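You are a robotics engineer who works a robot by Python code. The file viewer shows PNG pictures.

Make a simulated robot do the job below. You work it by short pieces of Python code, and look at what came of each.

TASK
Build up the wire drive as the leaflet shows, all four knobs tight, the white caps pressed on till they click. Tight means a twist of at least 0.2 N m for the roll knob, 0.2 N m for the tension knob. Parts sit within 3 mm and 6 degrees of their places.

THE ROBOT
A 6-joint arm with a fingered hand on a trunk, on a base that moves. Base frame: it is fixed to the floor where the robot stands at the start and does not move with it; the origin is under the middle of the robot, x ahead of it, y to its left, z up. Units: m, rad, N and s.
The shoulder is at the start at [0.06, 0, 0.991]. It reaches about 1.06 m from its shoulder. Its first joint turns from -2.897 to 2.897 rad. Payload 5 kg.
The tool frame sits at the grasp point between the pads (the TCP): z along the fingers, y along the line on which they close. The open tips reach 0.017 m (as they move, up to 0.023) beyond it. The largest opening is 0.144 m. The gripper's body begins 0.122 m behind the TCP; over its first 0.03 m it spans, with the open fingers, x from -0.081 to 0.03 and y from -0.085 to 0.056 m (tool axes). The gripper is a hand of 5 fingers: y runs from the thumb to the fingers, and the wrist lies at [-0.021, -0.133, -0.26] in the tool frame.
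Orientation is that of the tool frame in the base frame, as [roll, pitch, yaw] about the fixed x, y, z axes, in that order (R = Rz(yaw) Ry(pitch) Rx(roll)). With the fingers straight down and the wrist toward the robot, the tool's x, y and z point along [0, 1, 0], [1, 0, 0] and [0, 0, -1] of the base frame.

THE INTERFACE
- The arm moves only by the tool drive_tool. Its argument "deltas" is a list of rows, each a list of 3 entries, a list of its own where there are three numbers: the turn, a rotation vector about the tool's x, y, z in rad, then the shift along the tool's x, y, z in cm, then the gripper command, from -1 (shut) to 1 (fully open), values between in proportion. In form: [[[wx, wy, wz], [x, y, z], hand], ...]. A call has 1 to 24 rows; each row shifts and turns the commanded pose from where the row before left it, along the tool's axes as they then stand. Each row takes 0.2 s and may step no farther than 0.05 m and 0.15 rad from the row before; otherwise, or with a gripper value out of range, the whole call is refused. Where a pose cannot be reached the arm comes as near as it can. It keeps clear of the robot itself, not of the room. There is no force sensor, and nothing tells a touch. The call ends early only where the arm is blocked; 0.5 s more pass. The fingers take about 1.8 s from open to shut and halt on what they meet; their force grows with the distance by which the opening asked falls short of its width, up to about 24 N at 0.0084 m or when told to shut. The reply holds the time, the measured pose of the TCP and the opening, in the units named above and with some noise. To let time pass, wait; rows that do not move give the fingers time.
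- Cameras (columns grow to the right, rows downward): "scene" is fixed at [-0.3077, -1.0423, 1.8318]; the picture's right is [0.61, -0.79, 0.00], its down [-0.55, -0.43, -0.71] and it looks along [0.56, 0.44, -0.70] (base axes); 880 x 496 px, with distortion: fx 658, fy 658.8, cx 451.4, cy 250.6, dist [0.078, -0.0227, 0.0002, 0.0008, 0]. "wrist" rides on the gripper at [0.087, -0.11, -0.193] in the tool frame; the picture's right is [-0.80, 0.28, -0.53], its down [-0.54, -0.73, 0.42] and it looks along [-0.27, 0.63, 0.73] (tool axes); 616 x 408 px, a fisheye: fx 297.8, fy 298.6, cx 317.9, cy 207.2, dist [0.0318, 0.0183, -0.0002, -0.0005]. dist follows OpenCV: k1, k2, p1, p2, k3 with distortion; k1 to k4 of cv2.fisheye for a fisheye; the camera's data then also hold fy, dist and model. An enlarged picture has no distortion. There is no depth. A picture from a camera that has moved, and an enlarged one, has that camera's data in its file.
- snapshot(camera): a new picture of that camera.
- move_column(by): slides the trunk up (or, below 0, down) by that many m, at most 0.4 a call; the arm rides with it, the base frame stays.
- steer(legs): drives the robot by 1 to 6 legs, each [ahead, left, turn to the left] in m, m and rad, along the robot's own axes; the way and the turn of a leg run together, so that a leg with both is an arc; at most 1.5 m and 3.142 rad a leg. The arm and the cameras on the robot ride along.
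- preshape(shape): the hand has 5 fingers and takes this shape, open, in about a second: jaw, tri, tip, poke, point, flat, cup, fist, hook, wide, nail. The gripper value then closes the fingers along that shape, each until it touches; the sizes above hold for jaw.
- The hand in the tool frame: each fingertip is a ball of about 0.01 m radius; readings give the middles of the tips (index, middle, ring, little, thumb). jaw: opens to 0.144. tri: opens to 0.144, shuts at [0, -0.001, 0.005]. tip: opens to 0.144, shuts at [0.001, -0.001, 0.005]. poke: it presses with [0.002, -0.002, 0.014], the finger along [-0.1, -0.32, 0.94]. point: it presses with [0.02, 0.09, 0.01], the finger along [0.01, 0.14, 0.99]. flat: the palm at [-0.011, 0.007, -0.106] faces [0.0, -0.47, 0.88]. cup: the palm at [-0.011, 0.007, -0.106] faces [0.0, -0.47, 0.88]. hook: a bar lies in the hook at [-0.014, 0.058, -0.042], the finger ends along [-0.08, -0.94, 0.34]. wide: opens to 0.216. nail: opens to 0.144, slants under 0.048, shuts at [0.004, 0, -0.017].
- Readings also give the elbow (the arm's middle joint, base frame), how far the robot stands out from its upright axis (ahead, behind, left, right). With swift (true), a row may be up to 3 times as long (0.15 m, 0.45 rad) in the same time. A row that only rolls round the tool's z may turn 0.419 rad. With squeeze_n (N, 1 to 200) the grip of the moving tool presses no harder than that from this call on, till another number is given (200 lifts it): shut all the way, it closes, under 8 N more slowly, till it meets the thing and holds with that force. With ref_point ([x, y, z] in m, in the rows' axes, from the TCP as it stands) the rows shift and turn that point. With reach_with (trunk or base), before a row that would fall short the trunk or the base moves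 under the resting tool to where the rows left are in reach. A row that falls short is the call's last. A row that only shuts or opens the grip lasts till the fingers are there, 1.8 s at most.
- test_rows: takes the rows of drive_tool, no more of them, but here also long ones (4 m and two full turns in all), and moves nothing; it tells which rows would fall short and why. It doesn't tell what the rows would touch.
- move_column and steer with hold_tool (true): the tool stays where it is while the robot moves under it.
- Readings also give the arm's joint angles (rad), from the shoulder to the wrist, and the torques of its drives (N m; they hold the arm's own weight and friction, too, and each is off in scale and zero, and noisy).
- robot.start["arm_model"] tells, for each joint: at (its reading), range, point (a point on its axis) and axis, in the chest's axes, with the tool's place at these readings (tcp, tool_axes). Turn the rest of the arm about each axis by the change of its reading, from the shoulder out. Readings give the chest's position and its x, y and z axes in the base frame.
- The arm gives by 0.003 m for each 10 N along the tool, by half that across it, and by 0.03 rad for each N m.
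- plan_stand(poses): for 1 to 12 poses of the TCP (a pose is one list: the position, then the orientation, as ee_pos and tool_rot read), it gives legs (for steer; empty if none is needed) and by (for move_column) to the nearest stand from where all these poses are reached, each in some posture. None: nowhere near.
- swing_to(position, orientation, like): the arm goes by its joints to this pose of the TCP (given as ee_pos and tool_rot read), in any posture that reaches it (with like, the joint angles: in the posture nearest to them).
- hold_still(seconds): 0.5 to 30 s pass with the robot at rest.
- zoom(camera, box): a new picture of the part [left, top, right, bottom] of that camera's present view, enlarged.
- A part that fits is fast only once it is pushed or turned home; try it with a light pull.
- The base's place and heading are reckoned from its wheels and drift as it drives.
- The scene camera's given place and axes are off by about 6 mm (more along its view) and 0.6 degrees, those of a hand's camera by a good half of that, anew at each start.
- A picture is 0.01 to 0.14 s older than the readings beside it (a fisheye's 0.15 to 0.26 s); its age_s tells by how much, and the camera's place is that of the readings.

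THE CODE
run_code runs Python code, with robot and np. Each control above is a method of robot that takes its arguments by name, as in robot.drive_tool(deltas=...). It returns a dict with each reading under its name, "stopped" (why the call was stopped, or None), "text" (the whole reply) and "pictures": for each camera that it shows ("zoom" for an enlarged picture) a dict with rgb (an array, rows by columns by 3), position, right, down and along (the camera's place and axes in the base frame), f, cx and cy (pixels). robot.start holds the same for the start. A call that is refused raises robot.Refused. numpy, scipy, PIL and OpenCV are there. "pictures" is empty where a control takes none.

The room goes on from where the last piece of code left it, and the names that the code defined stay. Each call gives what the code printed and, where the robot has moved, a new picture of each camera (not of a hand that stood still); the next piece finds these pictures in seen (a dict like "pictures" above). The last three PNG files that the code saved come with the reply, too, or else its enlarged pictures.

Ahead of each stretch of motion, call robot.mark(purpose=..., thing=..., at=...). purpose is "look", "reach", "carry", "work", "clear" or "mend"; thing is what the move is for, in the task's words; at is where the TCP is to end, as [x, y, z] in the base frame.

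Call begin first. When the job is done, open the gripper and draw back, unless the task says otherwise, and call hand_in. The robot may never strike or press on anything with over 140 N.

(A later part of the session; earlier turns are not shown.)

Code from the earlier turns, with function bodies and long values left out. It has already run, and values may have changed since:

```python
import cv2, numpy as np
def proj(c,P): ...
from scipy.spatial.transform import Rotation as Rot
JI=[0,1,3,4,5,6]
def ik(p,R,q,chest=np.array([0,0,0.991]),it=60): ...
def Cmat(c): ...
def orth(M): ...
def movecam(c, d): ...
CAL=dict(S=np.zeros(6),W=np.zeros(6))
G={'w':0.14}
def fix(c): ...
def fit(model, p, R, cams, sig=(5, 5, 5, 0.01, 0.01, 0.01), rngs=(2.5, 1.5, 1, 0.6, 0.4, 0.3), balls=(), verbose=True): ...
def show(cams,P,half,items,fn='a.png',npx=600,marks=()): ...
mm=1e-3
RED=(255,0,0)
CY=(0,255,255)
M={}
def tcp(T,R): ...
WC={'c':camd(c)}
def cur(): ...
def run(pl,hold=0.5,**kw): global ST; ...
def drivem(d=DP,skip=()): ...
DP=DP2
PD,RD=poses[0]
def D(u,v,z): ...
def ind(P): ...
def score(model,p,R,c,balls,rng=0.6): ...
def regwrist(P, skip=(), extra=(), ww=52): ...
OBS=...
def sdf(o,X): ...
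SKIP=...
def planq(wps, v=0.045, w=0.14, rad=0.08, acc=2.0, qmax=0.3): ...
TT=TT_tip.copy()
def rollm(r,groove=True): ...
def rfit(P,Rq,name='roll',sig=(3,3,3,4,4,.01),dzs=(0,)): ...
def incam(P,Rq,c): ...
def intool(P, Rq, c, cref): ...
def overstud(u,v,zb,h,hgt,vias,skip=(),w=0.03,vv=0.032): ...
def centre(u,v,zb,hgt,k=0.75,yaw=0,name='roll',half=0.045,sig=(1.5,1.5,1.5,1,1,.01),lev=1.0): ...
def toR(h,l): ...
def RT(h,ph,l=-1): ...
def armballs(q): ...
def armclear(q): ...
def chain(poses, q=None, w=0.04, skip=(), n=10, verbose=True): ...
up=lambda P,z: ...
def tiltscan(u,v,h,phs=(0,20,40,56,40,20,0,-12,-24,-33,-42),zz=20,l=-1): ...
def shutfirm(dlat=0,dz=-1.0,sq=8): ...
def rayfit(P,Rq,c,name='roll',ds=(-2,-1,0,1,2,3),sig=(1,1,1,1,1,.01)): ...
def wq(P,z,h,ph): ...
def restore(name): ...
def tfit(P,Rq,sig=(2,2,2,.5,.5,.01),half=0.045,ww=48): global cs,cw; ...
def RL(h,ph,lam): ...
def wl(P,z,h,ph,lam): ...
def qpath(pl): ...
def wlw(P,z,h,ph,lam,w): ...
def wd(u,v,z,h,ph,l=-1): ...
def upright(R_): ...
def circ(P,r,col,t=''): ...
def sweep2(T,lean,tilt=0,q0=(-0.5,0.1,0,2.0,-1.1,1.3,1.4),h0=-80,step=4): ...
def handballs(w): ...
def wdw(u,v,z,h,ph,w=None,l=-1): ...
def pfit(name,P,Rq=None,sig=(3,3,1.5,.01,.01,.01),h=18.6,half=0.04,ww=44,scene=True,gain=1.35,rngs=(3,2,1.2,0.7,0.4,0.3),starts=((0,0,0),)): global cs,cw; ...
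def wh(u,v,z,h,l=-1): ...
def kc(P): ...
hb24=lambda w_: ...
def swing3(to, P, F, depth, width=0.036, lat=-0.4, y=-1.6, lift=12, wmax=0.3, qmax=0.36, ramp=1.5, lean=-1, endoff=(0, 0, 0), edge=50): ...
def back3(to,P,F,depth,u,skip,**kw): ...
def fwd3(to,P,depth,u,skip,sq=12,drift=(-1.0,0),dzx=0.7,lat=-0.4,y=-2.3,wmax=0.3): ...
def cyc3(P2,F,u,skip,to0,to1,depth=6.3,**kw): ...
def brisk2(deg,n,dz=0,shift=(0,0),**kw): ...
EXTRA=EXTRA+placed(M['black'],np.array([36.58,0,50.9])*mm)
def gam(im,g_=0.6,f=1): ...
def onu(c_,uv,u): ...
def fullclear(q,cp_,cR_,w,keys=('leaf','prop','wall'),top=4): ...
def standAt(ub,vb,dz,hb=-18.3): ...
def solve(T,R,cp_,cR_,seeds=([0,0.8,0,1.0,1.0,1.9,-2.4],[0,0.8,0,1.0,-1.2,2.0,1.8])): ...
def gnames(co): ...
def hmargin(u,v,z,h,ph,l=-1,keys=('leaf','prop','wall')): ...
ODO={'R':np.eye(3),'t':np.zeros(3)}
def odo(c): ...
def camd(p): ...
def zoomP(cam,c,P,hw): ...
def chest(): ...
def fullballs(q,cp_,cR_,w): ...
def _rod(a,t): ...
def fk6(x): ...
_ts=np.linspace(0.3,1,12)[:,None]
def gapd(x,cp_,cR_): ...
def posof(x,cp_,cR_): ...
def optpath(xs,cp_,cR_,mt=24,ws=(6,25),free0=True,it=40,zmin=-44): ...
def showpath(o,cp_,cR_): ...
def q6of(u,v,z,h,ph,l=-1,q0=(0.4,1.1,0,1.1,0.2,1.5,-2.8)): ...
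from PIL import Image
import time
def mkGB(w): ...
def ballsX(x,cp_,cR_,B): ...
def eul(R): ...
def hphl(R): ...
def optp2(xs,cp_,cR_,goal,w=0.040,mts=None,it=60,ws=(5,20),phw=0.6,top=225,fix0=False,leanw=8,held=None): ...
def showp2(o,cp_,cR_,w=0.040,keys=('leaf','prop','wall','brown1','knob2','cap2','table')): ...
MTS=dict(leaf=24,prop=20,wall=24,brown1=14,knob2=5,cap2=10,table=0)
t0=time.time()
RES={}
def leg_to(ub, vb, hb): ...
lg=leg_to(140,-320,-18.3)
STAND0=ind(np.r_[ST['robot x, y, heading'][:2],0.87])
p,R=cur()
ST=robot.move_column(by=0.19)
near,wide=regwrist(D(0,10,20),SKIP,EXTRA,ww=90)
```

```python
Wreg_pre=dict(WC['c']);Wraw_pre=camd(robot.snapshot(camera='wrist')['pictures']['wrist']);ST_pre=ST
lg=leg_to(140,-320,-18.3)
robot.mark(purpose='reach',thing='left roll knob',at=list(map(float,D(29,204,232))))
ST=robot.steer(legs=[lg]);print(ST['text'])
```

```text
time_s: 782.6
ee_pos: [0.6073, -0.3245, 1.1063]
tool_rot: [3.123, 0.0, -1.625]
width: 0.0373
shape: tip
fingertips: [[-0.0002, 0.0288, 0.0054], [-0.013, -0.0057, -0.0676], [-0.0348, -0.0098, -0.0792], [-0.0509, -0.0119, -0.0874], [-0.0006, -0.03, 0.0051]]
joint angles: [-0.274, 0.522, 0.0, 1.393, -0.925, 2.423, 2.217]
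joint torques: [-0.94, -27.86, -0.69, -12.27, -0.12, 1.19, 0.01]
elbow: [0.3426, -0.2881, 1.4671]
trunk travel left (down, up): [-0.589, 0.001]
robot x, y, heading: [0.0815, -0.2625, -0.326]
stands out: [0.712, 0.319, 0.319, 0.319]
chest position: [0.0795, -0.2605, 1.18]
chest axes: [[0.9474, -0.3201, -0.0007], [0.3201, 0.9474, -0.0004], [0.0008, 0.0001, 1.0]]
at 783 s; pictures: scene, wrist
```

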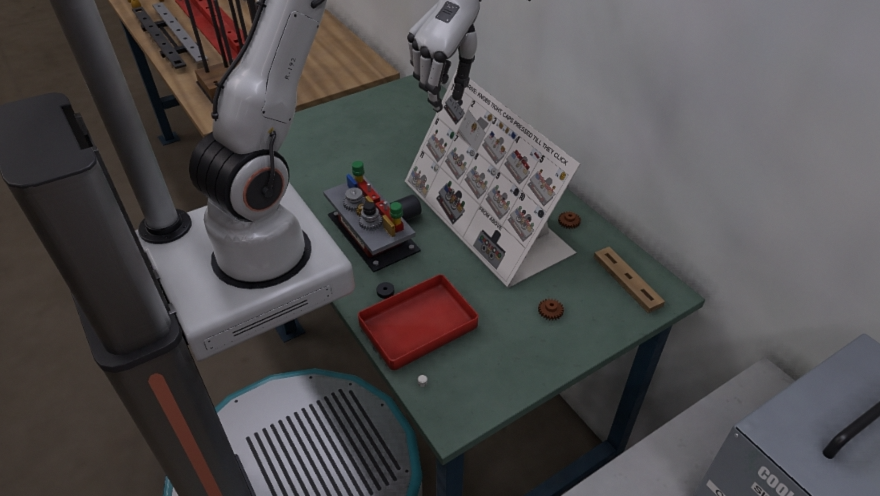

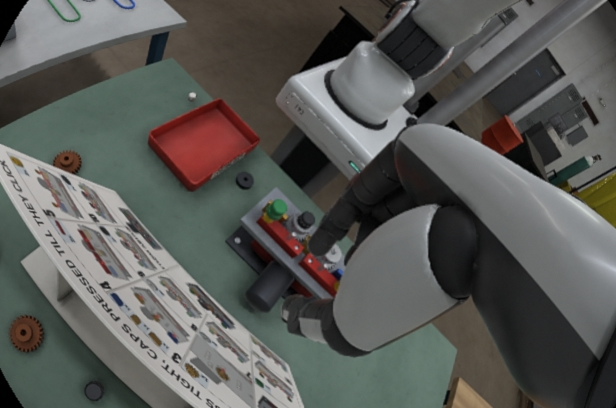

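```python
raw=robot.snapshot(camera='wrist')['pictures']['wrist'];WC['c']=camd(raw);Wraw_post=dict(WC['c'])
print(ind(np.r_[ST['robot x, y, heading'][:2],0.87]))
# apply the baseline camera correction (same arm posture), then look for the planar drift
def relcam(a,b):
    Ca,Cb=orth(Cmat(a)),orth(Cmat(b));return np.r_[Ca.T@(b['position']-a['position']),Rot.from_matrix(Ca.T@Cb).as_rotvec()]
base_corr=relcam(Wraw_pre,Wreg_pre);print(base_corr)
c0=fix(movecam(WC['c'],base_corr))
zc=lambda P,hw:fix(movecam(zoomP('wrist',c0,P,hw),np.zeros(6)))
print(CAL['W'])
```

```text
[ 140.6638 -318.9478   -0.5355]
[-0.0025  0.0029  0.0015  0.005   0.007  -0.0043]
[ 0.003  -0.0003  0.0063  0.0008 -0.0018  0.    ]
at 783 s; pictures: none, as the robot has not moved
```

```python
def allballs():
    p,R=cur();B,N=handballs(G['w']);m=~np.isin(N,['cam','stalk','wrist','w2']);return [(p+R@b[:3],b[3]+0.004) for b in B[m][::2]]
def regodo(corr,P=D(20,15,10),hw=75,extra=(),starts=None):
    c0=fix(movecam(WC['c'],corr));z=zoomP('wrist',c0,P,hw)
    # same correction for the enlarged picture
    Ca=orth(Cmat(WC['c']));dR=Ca@Rot.from_rotvec(corr[3:]).as_matrix()@Ca.T
    z=fix({**z,'position':z['position']+Ca@corr[:3],'right':dR@z['right'],'down':dR@z['down'],'along':dR@z['along']})
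    mdl=drivem(DP,SKIP)+list(EXTRA)+list(extra);bl=allballs();res=[]
    for off in ([(a,b) for a in (-5,0,5) for b in (-5,0,5)] if starts is None else starts):
        p_,R_=fit(mdl,PD+np.r_[off,0]*mm,RD,[z],sig=(4,4,.3,.01,.01,.6),rngs=(3,2,1.2,0.7),balls=bl,verbose=False);res.append((score(mdl,p_,R_,z,bl,1.0),p_,R_))
    res.sort(key=lambda r:-r[0]);_,p_,R_=res[0]
    p_,R_=fit(mdl,p_,R_,[z],sig=(4,4,.3,.01,.01,.6),rngs=(1,0.7,0.5),balls=bl,verbose=True)
    print([round(r[0]) for r in res],'drive seen off by',((p_-PD)*1e3).round(2),'yaw',np.degrees(Rot.from_matrix(R_@RD.T).as_rotvec()).round(2))
    show([z],P,0.15,[(mdl,p_,R_,CY)],npx=1000);return p_,R_,z
p_,R_,z_=regodo(base_corr)
```

```text
fit [ 0.4278 -0.2299  0.872 ] d mm [ 0.31 -0.16  0.48] deg [ 0. -0.  0.] inl [0.24]
[1499, 1497, 1038, 949, 854, 726, 653, 500, 479] drive seen off by [-0.67 -1.07  1.85] yaw [ 0.01 -0.01  0.12]
at 783 s; pictures: a.png
```

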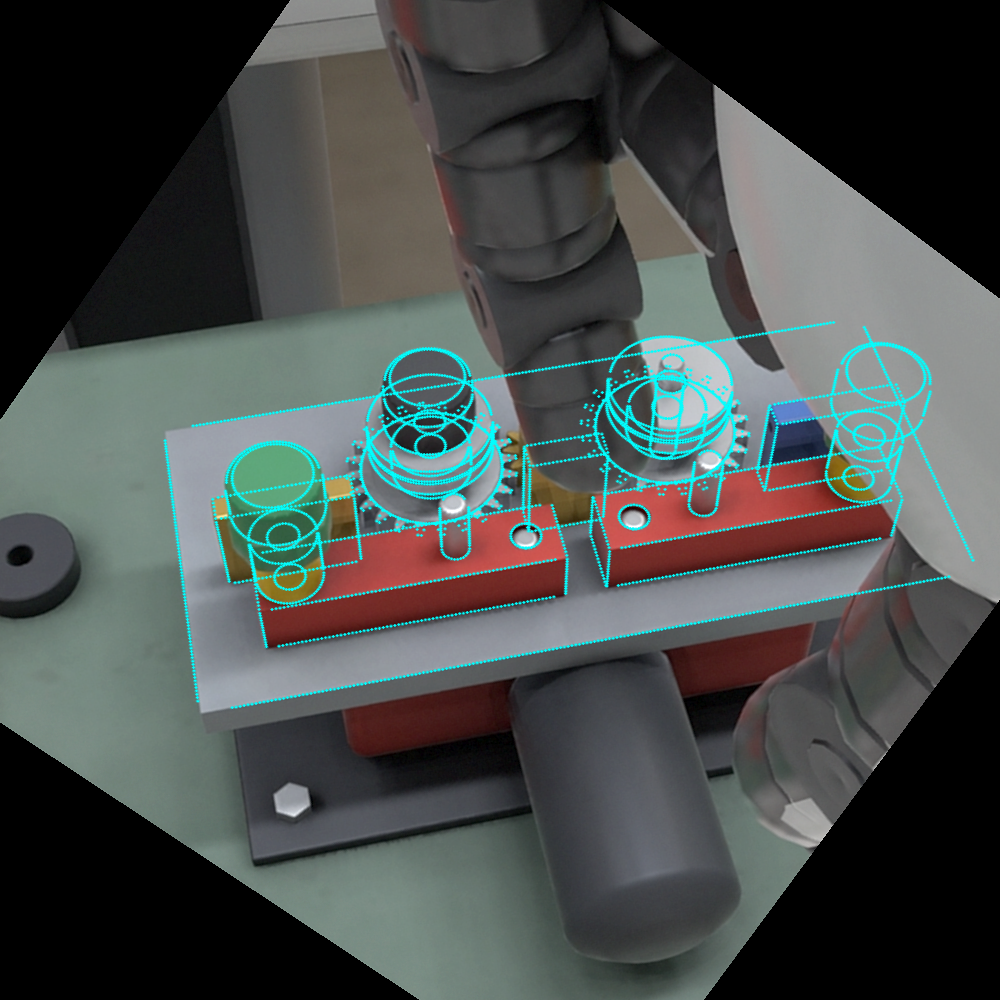

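```python
def boxedges(o):
    c=o[1];h=o[2];Rb=o[3] if o[0]=='o' else np.eye(3);E=[]
    for ax in range(3):
        a,b=[k for k in range(3) if k!=ax]
        for sa in (-1,1):
            for sb in (-1,1):
                L=np.zeros((40,3));L[:,ax]=np.linspace(-1,1,40)*h[ax];L[:,a]=sa*h[a];L[:,b]=sb*h[b];E.append(c+L@Rb.T)
    return np.vstack(E)
def overlay(c,keys=('leaf','prop','lfoot'),s=2,extra=()):
    im=cv2.resize(c['rgb'],None,fx=s,fy=s,interpolation=cv2.INTER_CUBIC);im=(255*(im/255.)**0.75).astype(np.uint8)
    pts=[(boxedges(OBS[k]),(0,255,255)) for k in keys]+[(np.c_[np.linspace(-500,550,120),np.full(120,495),np.full(120,-69.3)],(255,255,0))]+[(np.array(e,float).reshape(-1,3),(255,0,255)) for e in extra]
    for X,col in pts:
        W=PD+X*mm@RD.T;m=(W-c['position'])@c['along']>0.02
        for u in proj(c,W[m]): 
            if abs(u).max()<3000: cv2.circle(im,(int((u[0]+.5)*s*16-8),int((u[1]+.5)*s*16-8)),18,col,-1,cv2.LINE_AA,4)
    return im
raw=robot.snapshot(camera='wrist')['pictures']['wrist'];cW=fix(odo(raw));cW['rgb']=raw['rgb']
Image.fromarray(overlay(cW,s=3,extra=[(92,403,-50),(220,418,-49),(404,210,-49),(405,-99,-54),(174,-46,-57)])).save('a.png')
cw=fix(zoomP('wrist',fix(WC['c']),D(110,403,-55),40));print(cw['rgb'].shape)
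K2,_=fit(M['black'][:4],D(92,403,-69.3+18.6),RD,[cw],sig=(6,6,.2,.01,.01,.01),rngs=(6,4,2.5,1.5,1,0.6));print(ind(K2))
show([cw],K2,0.05,[(M['black'],K2,RD,CY)],fn='b.png',npx=700)
```

```text
(616, 616, 3)
fit [ 0.7851 -0.4461  0.8183] d mm [ 2.84 -3.85 -0.  ] deg [0. 0. 0.] inl [0.32]
[ 94.7696 406.9077 -50.6879]
at 783 s; pictures: a.png, b.png
```

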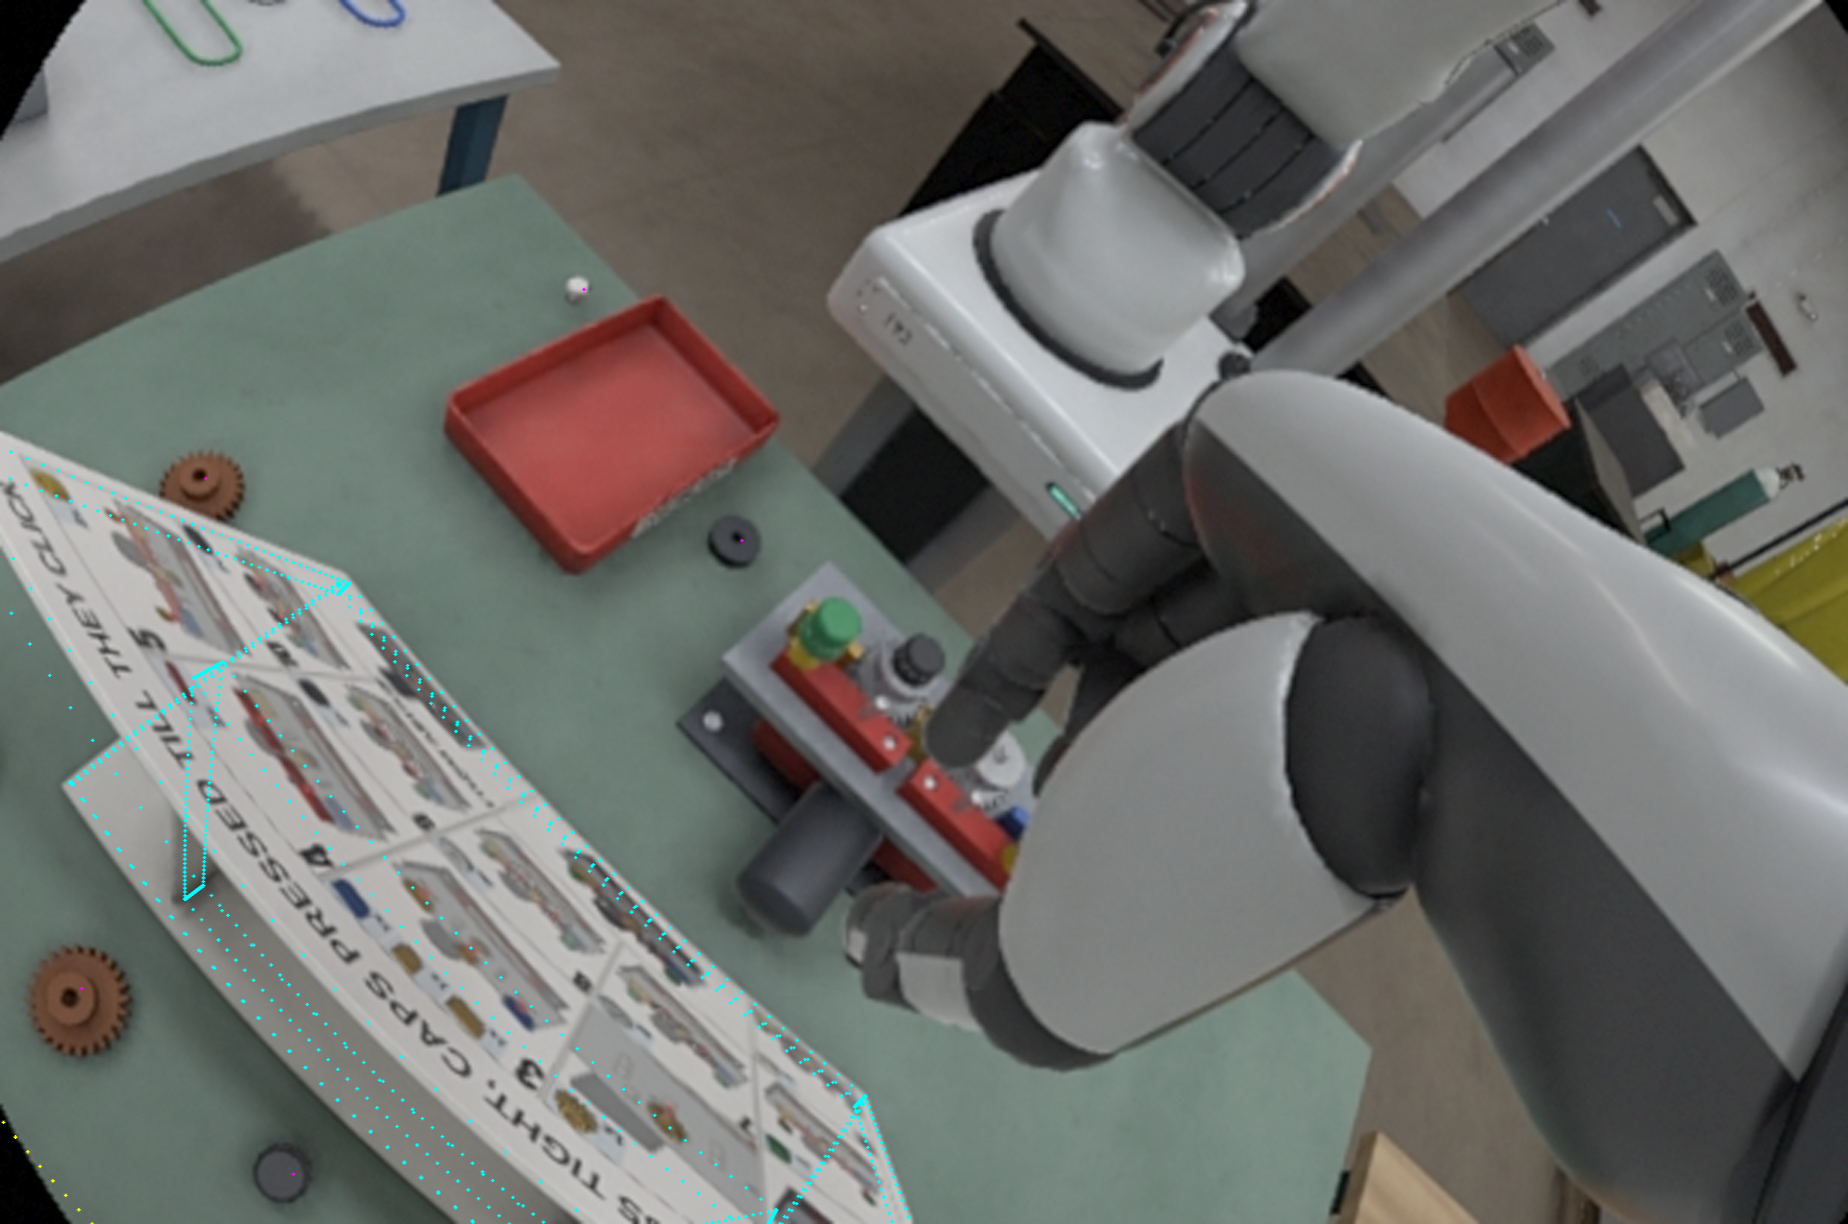

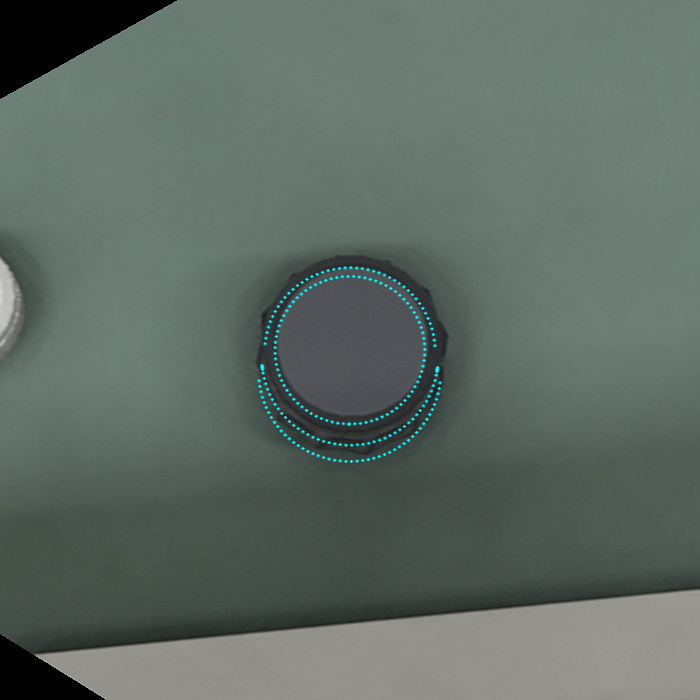

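```python
def corrcam(z,corr=base_corr,off=None):
    Ca=orth(Cmat(WC['c']));dR=Ca@Rot.from_rotvec(corr[3:]).as_matrix()@Ca.T
    o=fix({**z,'position':z['position']+Ca@corr[:3]-(0 if off is None else off),'right':dR@z['right'],'down':dR@z['down'],'along':dR@z['along']});return o
off=p_-PD
cW2=corrcam(odo(raw),off=off);cW2['rgb']=raw['rgb']
cw=corrcam(zoomP('wrist',fix(WC['c']),D(70,403,-55),40),off=off)
K2,_=fit(M['black'][:4],D(92,403,-69.3+18.6),RD,[cw],sig=(6,6,.2,.01,.01,.01),rngs=(6,4,2.5,1.5,1,0.6));print(ind(K2))
C2,_=fit(M['cap'],D(38,415,-69.3+15.1),RD,[cw],sig=(6,6,.2,.01,.01,.01),rngs=(6,4,2.5,1.5,1,0.6));print(ind(C2))
show([cw],D(70,403,-55),0.06,[(M['black'],K2,RD,CY),(M['cap'],C2,RD,RED)],fn='b.png',npx=900)
Image.fromarray(overlay(cW2,s=3,extra=[ind(K2),(220,418,-49),(404,210,-49),(405,-99,-54),(174,-46,-57)])).save('a.png')
sraw=robot.snapshot(camera='scene')['pictures']['scene'];cS=fix(sraw);cS['rgb']=sraw['rgb']
Image.fromarray(overlay(cS,s=4)[200:1300,1500:2900]).save('c.png')
```

```text
fit [ 0.7846 -0.4422  0.8183] d mm [ 2.35  0.06 -0.01] deg [-0.  0.  0.] inl [0.5]
[ 91.2123 405.2106 -50.7043]
fit [ 0.8146 -0.3928  0.8149] d mm [4.03 1.94 0.02] deg [0. 0. 0.] inl [0.6]
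[ 34.8953 418.2182 -54.1773]
at 783 s; pictures: b.png, a.png, c.png
```

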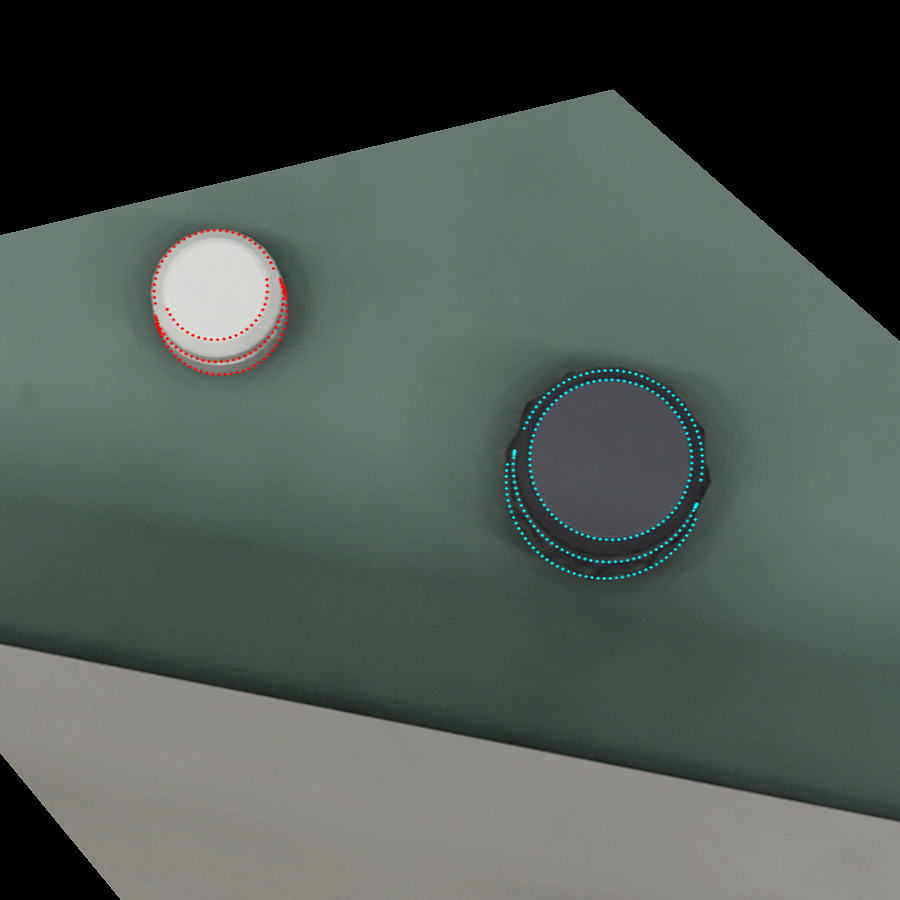

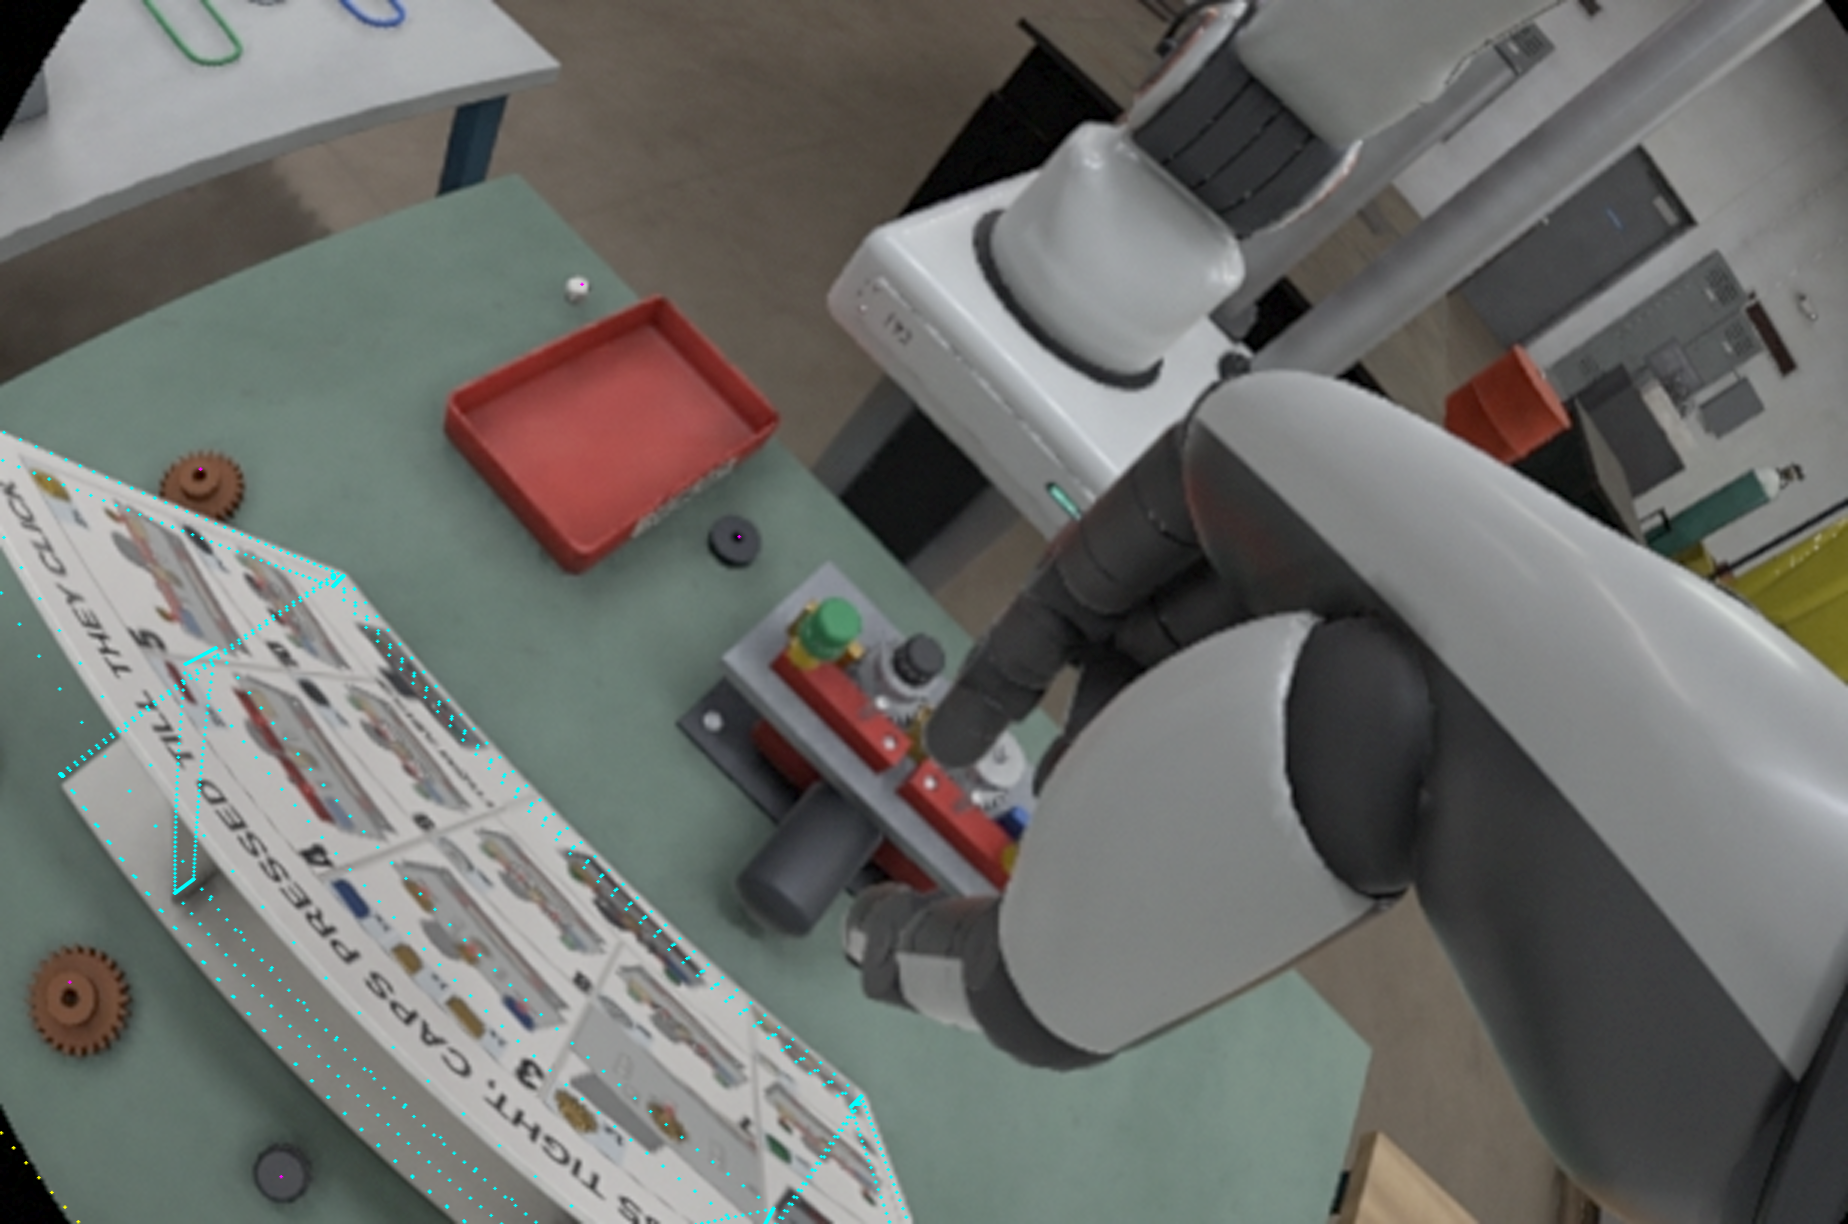

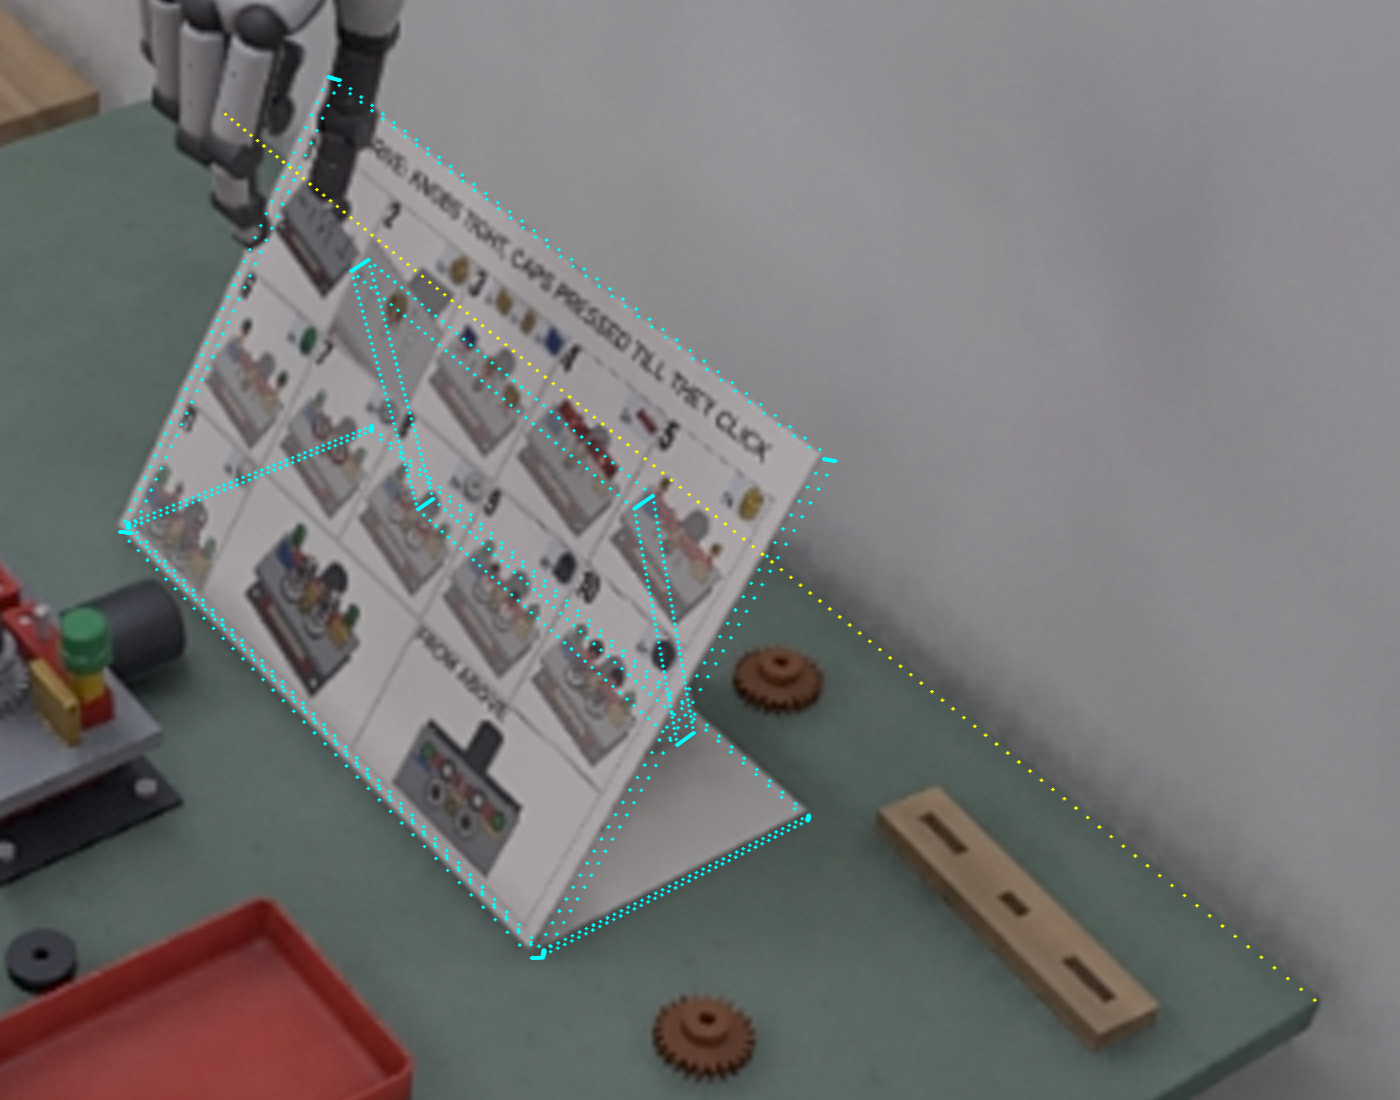

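```python
OBS['knob2']=('c',91.2,405.2,14,-69.3,-50.5);OBS['cap2']=('c',35,418.2,9,-69.3,-54.2);OBS['brown1']=('c',218,421,26,-69.3,-59);OBS['brownh']=('c',218,421,12,-69.3,-49)
cp_,cR_=chest();print(ind(cp_))
MTS=dict(leaf=22,prop=18,wall=26,brown1=14,brownh=14,knob2=5,cap2=10,table=0)
xs=[q6of(*a) for a in [(240,441,233,68,15),(242,441,170,73,14),(243,440,110,78,13),(240,438,55,83,13),(230,438,10,86,14),(208,442,-18,88,15),(170,448,-33,88,17),(130,445,-40,87,16),(95,428,-45,90,14),(91,405,-58.5,96,10)]]
o,c=optp2(xs,cp_,cR_,np.array([91.2,405.2,-58.3]),mts=MTS,it=80,ws=(6,20));print(c)
showp2(o,cp_,cR_,keys=('leaf','prop','wall','brown1','brownh','knob2','cap2','table'));OK2=o
```

```text
[ 138.7066 -322.1806  309.4543]
54.651744270356865
[270. 435. 234.] [67. 13. -3.] [ 0.39  0.85  0.88  0.17  1.79 -2.62] wa:25lit
[272. 439. 164.] [73. 14.  1.] [ 0.37  0.92  0.91  0.15  1.71 -2.71] wa:25lit
[269. 442. 100.] [79. 14.  5.] [ 0.34  0.99  0.93  0.14  1.62 -2.79] wa:25p4
[259. 446.  43.] [86. 15.  8.] [ 0.31  1.05  0.95  0.15  1.52 -2.86] le:33sta wa:25p4
[240. 451.  -3.] [90. 17. 10.] [ 0.28  1.1   0.97  0.18  1.43 -2.92] le:30cam wa:25lit br:18idx br:20idx ta:25ina
[211. 455. -36.] [93. 18. 10.] [ 0.25  1.14  0.98  0.24  1.36 -2.95] le:19cam wa:24p4 br:13thu br:22idx kn:35idx ta:5ina
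[168. 454. -54.] [92. 18.  6.] [ 0.21  1.17  0.99  0.32  1.34 -2.95] le:20cam wa:24p4 br:13thu br:23thu kn:7idx ta:1ina
[120. 447. -55.] [88. 17. -0.] [ 0.17  1.18  1.    0.39  1.38 -2.93] le:22cam pr:34cam wa:25p4 br:37thu kn:4idx ca:16idx ta:3ina
[ 92. 435. -53.] [89. 16. -3.] [ 0.14  1.19  1.    0.38  1.43 -2.93] le:19cam pr:27idx wa:23wri kn:4idx ca:9ina ta:1tna
[ 91. 405. -58.] [96. 11. -1.] [ 0.12  1.19  1.    0.24  1.52 -2.95] le:18cam pr:21idx wa:22wri kn:6thu ca:20idx ta:0ina
at 783 s; pictures: none, as the robot has not moved
```

```python
KEYS=('leaf','prop','wall','brown1','brownh','knob2','cap2','table')
def pathclear(pl,q0=None,keys=KEYS,held=None,every=1):
    cp,cR=chest();q=np.array(ST['joint angles']) if q0 is None else q0;B,N=mkGB(max(pl['w'],0.018));N=list(N)
    if held is not None: B=np.vstack([B,held]);N+=['held']*len(held)
    rr=np.r_[B[:,3]*1000,51,47,np.full(len(_ts),44)];N+=['wrist']*2+['fore']*len(_ts)
    for i,(p,R) in enumerate(zip(pl['P'][1:],pl['R'][1:])):
        q2,e,sv=ik(cR.T@(p-cp),cR.T@R,q,np.zeros(3));dq=np.abs(q2-q).max();q=q2;X,_,_=ballsX(q[JI],cp,cR,B);ds=np.array([sdf(OBS[k],X)-rr for k in keys])
        if i%every==0 or i==len(pl['rows'])-1: print(i,ind(p+R@TT).round(0),hphl(R).round(0),q[JI].round(2),'dq%.2f'%dq,'ERR%.4f'%e if e>2e-4 else '',' '.join('%s:%d%s'%(k[:2]+k[-1],ds[j].min(),N[ds[j].argmin()][:3]) for j,k in enumerate(keys) if ds[j].min()<40))
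    return q
wps=[wdw(70,240,238,-125,2,l=-1),wdw(125,290,242,-60,5),wdw(185,350,242,5,9),wdw(250,425,236,58,12,w=0.040,l=-2),wdw(264,438,170,72,13.5,l=0),wdw(266,441,100,79,14,l=3),wdw(256,446,35,86,15,l=6)]
pl=planq(wps,v=0.04,w=0.14,rad=0.05);print(len(pl['rows']));q=pathclear(pl,every=2)
print(robot.start['arm_model'] if False else '')
```

```text
39
0 [ 36. 201. 235.] [179.   0.  -1.] [-0.28  0.52  1.39 -0.94  2.42  2.18] dq0.03  
2 [ 44. 211. 236.] [-167.    1.   -1.] [-0.31  0.51  1.4  -1.05  2.4   1.99] dq0.10  
4 [ 54. 222. 236.] [-152.    1.   -1.] [-0.34  0.49  1.44 -1.12  2.3   1.83] dq0.07  
6 [ 64. 233. 237.] [-136.    2.   -1.] [-0.36  0.44  1.51 -1.15  2.14  1.71] dq0.09  
8 [ 76. 245. 238.] [-120.    2.   -1.] [-0.37  0.38  1.59 -1.16  1.95  1.6 ] dq0.10  
10 [ 88. 256. 239.] [-105.    3.   -1.] [-0.37  0.31  1.69 -1.16  1.74  1.49] dq0.11  
12 [100. 268. 240.] [-89.   4.  -1.] [-0.34  0.23  1.79 -1.15  1.51  1.38] dq0.12  
14 [114. 280. 241.] [-73.   4.  -1.] [-0.29  0.16  1.87 -1.11  1.26  1.24] dq0.13  
16 [128. 293. 242.] [-57.   5.  -1.] [-0.22  0.11  1.94 -1.03  1.01  1.05] dq0.13  lef:36ina
18 [142. 307. 242.] [-42.   6.  -1.] [-0.14  0.07  1.98 -0.9   0.75  0.78] dq0.15  lef:38ina
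20 [156. 321. 242.] [-26.   7.  -2.] [-0.03  0.07  1.98 -0.59  0.54  0.32] dq0.27  
22 [168. 333. 242.] [-14.   8.  -1.] [ 0.05  0.1   1.95 -0.17  0.47 -0.27] dq0.29  
24 [179. 345. 242.] [-2.  9. -1.] [ 0.13  0.14  1.9   0.2   0.52 -0.85] dq0.29  lef:37tna
26 [195. 362. 241.] [13.  9. -1.] [ 0.21  0.23  1.79  0.45  0.71 -1.43] dq0.28  lef:35tna
28 [214. 383. 239.] [28. 10. -2.] [ 0.29  0.36  1.62  0.49  0.97 -1.85] dq0.19  
30 [232. 403. 236.] [44. 11. -2.] [ 0.34  0.52  1.4   0.41  1.26 -2.18] dq0.15  
32 [248. 422. 223.] [60. 12. -2.] [ 0.36  0.71  1.13  0.28  1.55 -2.46] dq0.15  wal:37lit
34 [264. 438. 152.] [74. 14.  1.] [ 0.36  0.92  0.93  0.17  1.68 -2.72] dq0.11  wal:27lit
36 [262. 443.  74.] [82. 14.  4.] [ 0.34  1.03  0.92  0.15  1.61 -2.84] dq0.06  wal:25p4
38 [256. 446.  35.] [86. 15.  6.] [ 0.32  1.09  0.91  0.15  1.56 -2.89] dq0.01  wal:24p4
at 783 s; pictures: none, as the robot has not moved
```

```python
wps=[wdw(85,255,240,-125,3,l=-1),wdw(150,325,244,-60,7),wdw(210,392,244,5,11),wdw(252,425,236,55,13,w=0.040,l=-2),wdw(262,432,190,69,13.5,l=-1)]
pl=planq(wps,v=0.04,w=0.225,rad=0.05,qmax=0.32);print(len(pl['rows']));q=pathclear(pl,every=2)
t=robot.test_rows(deltas=pl['rows'][:24])['text'];print(t[:300])
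if len(pl['rows'])<=24 and 'would fall short' not in t.split('\n')[0]:
    TH='left roll knob';robot.mark(purpose='reach',thing=TH,at=list(map(float,tcp(D(91,405,-58),RT(96,11)))))
    run(pl,swift=True,hold=0)
```

```text
25
0 [ 37. 203. 235.] [-180.    0.   -1.] [-0.28  0.52  1.39 -0.96  2.43  2.16] dq0.05  
2 [ 56. 224. 237.] [-158.    1.   -1.] [-0.31  0.52  1.39 -1.12  2.37  1.86] dq0.16  
4 [ 79. 248. 239.] [-133.    3.   -1.] [-0.33  0.46  1.47 -1.17  2.13  1.63] dq0.14  
6 [102. 273. 241.] [-108.    4.   -1.] [-0.33  0.37  1.59 -1.18  1.81  1.45] dq0.16  
8 [126. 300. 242.] [-84.   6.  -2.] [-0.28  0.28  1.72 -1.15  1.44  1.25] dq0.19  lef:38ina
10 [151. 326. 244.] [-59.   7.  -1.] [-0.18  0.2   1.81 -1.04  1.04  0.98] dq0.20  
12 [174. 352. 244.] [-34.   9.  -2.] [-0.05  0.17  1.86 -0.77  0.66  0.51] dq0.27  lef:38tna
14 [189. 368. 244.] [-18.  10.  -2.] [ 0.05  0.19  1.84 -0.33  0.51 -0.1 ] dq0.31  lef:38tna
16 [200. 380. 244.] [-5. 10. -1.] [ 0.13  0.23  1.79  0.08  0.52 -0.72] dq0.31  
18 [213. 393. 243.] [10. 11. -1.] [ 0.21  0.3   1.7   0.38  0.68 -1.34] dq0.31  
20 [233. 410. 240.] [32. 12. -2.] [ 0.31  0.45  1.49  0.47  1.04 -1.95] dq0.30  
22 [252. 425. 226.] [57. 13. -2.] [ 0.37  0.69  1.16  0.31  1.5  -2.43] dq0.23  wal:35lit
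24 [262. 432. 190.] [69. 14. -1.] [ 0.37  0.84  0.99  0.2   1.68 -2.65] dq0.05  wal:31lit
every row is in reach
fingertips at the last pose, as now bent (base frame): [[0.769, -0.584, 1.065], [0.751, -0.615, 1.139], [0.766, -0.627, 1.155], [0.778, -0.634, 1.168], [0.745, -0.638, 1.065]]
at 783 s; pictures: scene, wrist
```

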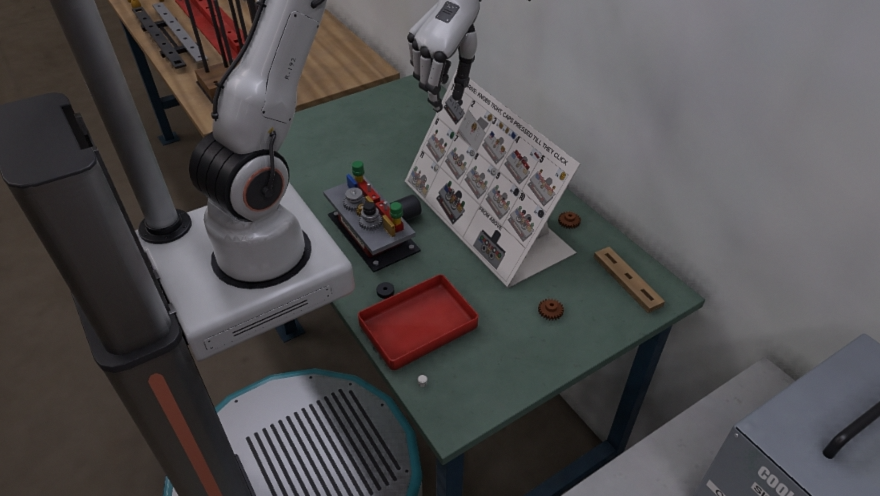

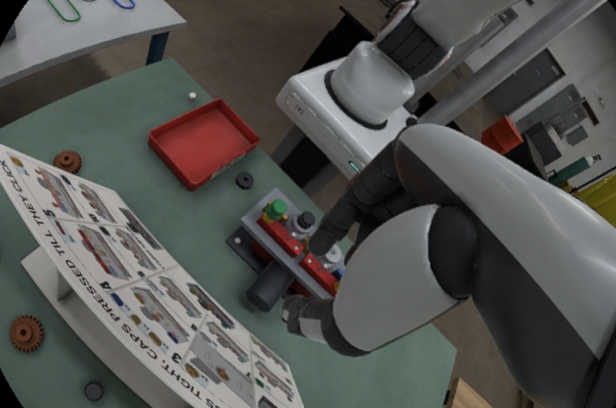

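```python
pl=planq(wps,v=0.04,w=0.24,rad=0.05,qmax=0.335);print(len(pl['rows']))
assert len(pl['rows'])<=24
TH='left roll knob';robot.mark(purpose='reach',thing=TH,at=list(map(float,tcp(D(91,405,-58),RT(96,11)))))
run(pl,swift=True,hold=0.5)
raw=robot.snapshot(camera='wrist')['pictures']['wrist'];cW=fix(odo(raw));cW['rgb']=raw['rgb']
Image.fromarray(overlay(cW,s=3,extra=[(91,405,-50),(218,421,-49),(35,418,-54)])).save('a.png');print(ind(cur()[0]+cur()[1]@TT),ST['joint angles'])
```

```text
24
t 788.5 p [ 0.7603 -0.6124  1.0631] hd 69.3 zaxis [ 0.2237 -0.0672 -0.9723] w 0.0397 idx [-0.0002  0.0298  0.0058] thumb [ 0.0001 -0.0322  0.0039] stopped None
 err mm [ 3.4  0.1 -0.3] rot [-0.      0.0005  0.0007] ee-cam [0.  0.2 0.4] tq [-0.29, -38.55, -0.49, -14.48, 2.1, 1.48, 0.08]
[260.8503 435.2025 189.6655] [0.372, 0.852, 0.0, 0.97, 0.199, 1.684, -2.646]
at 788 s; pictures: scene, wrist, a.png
```

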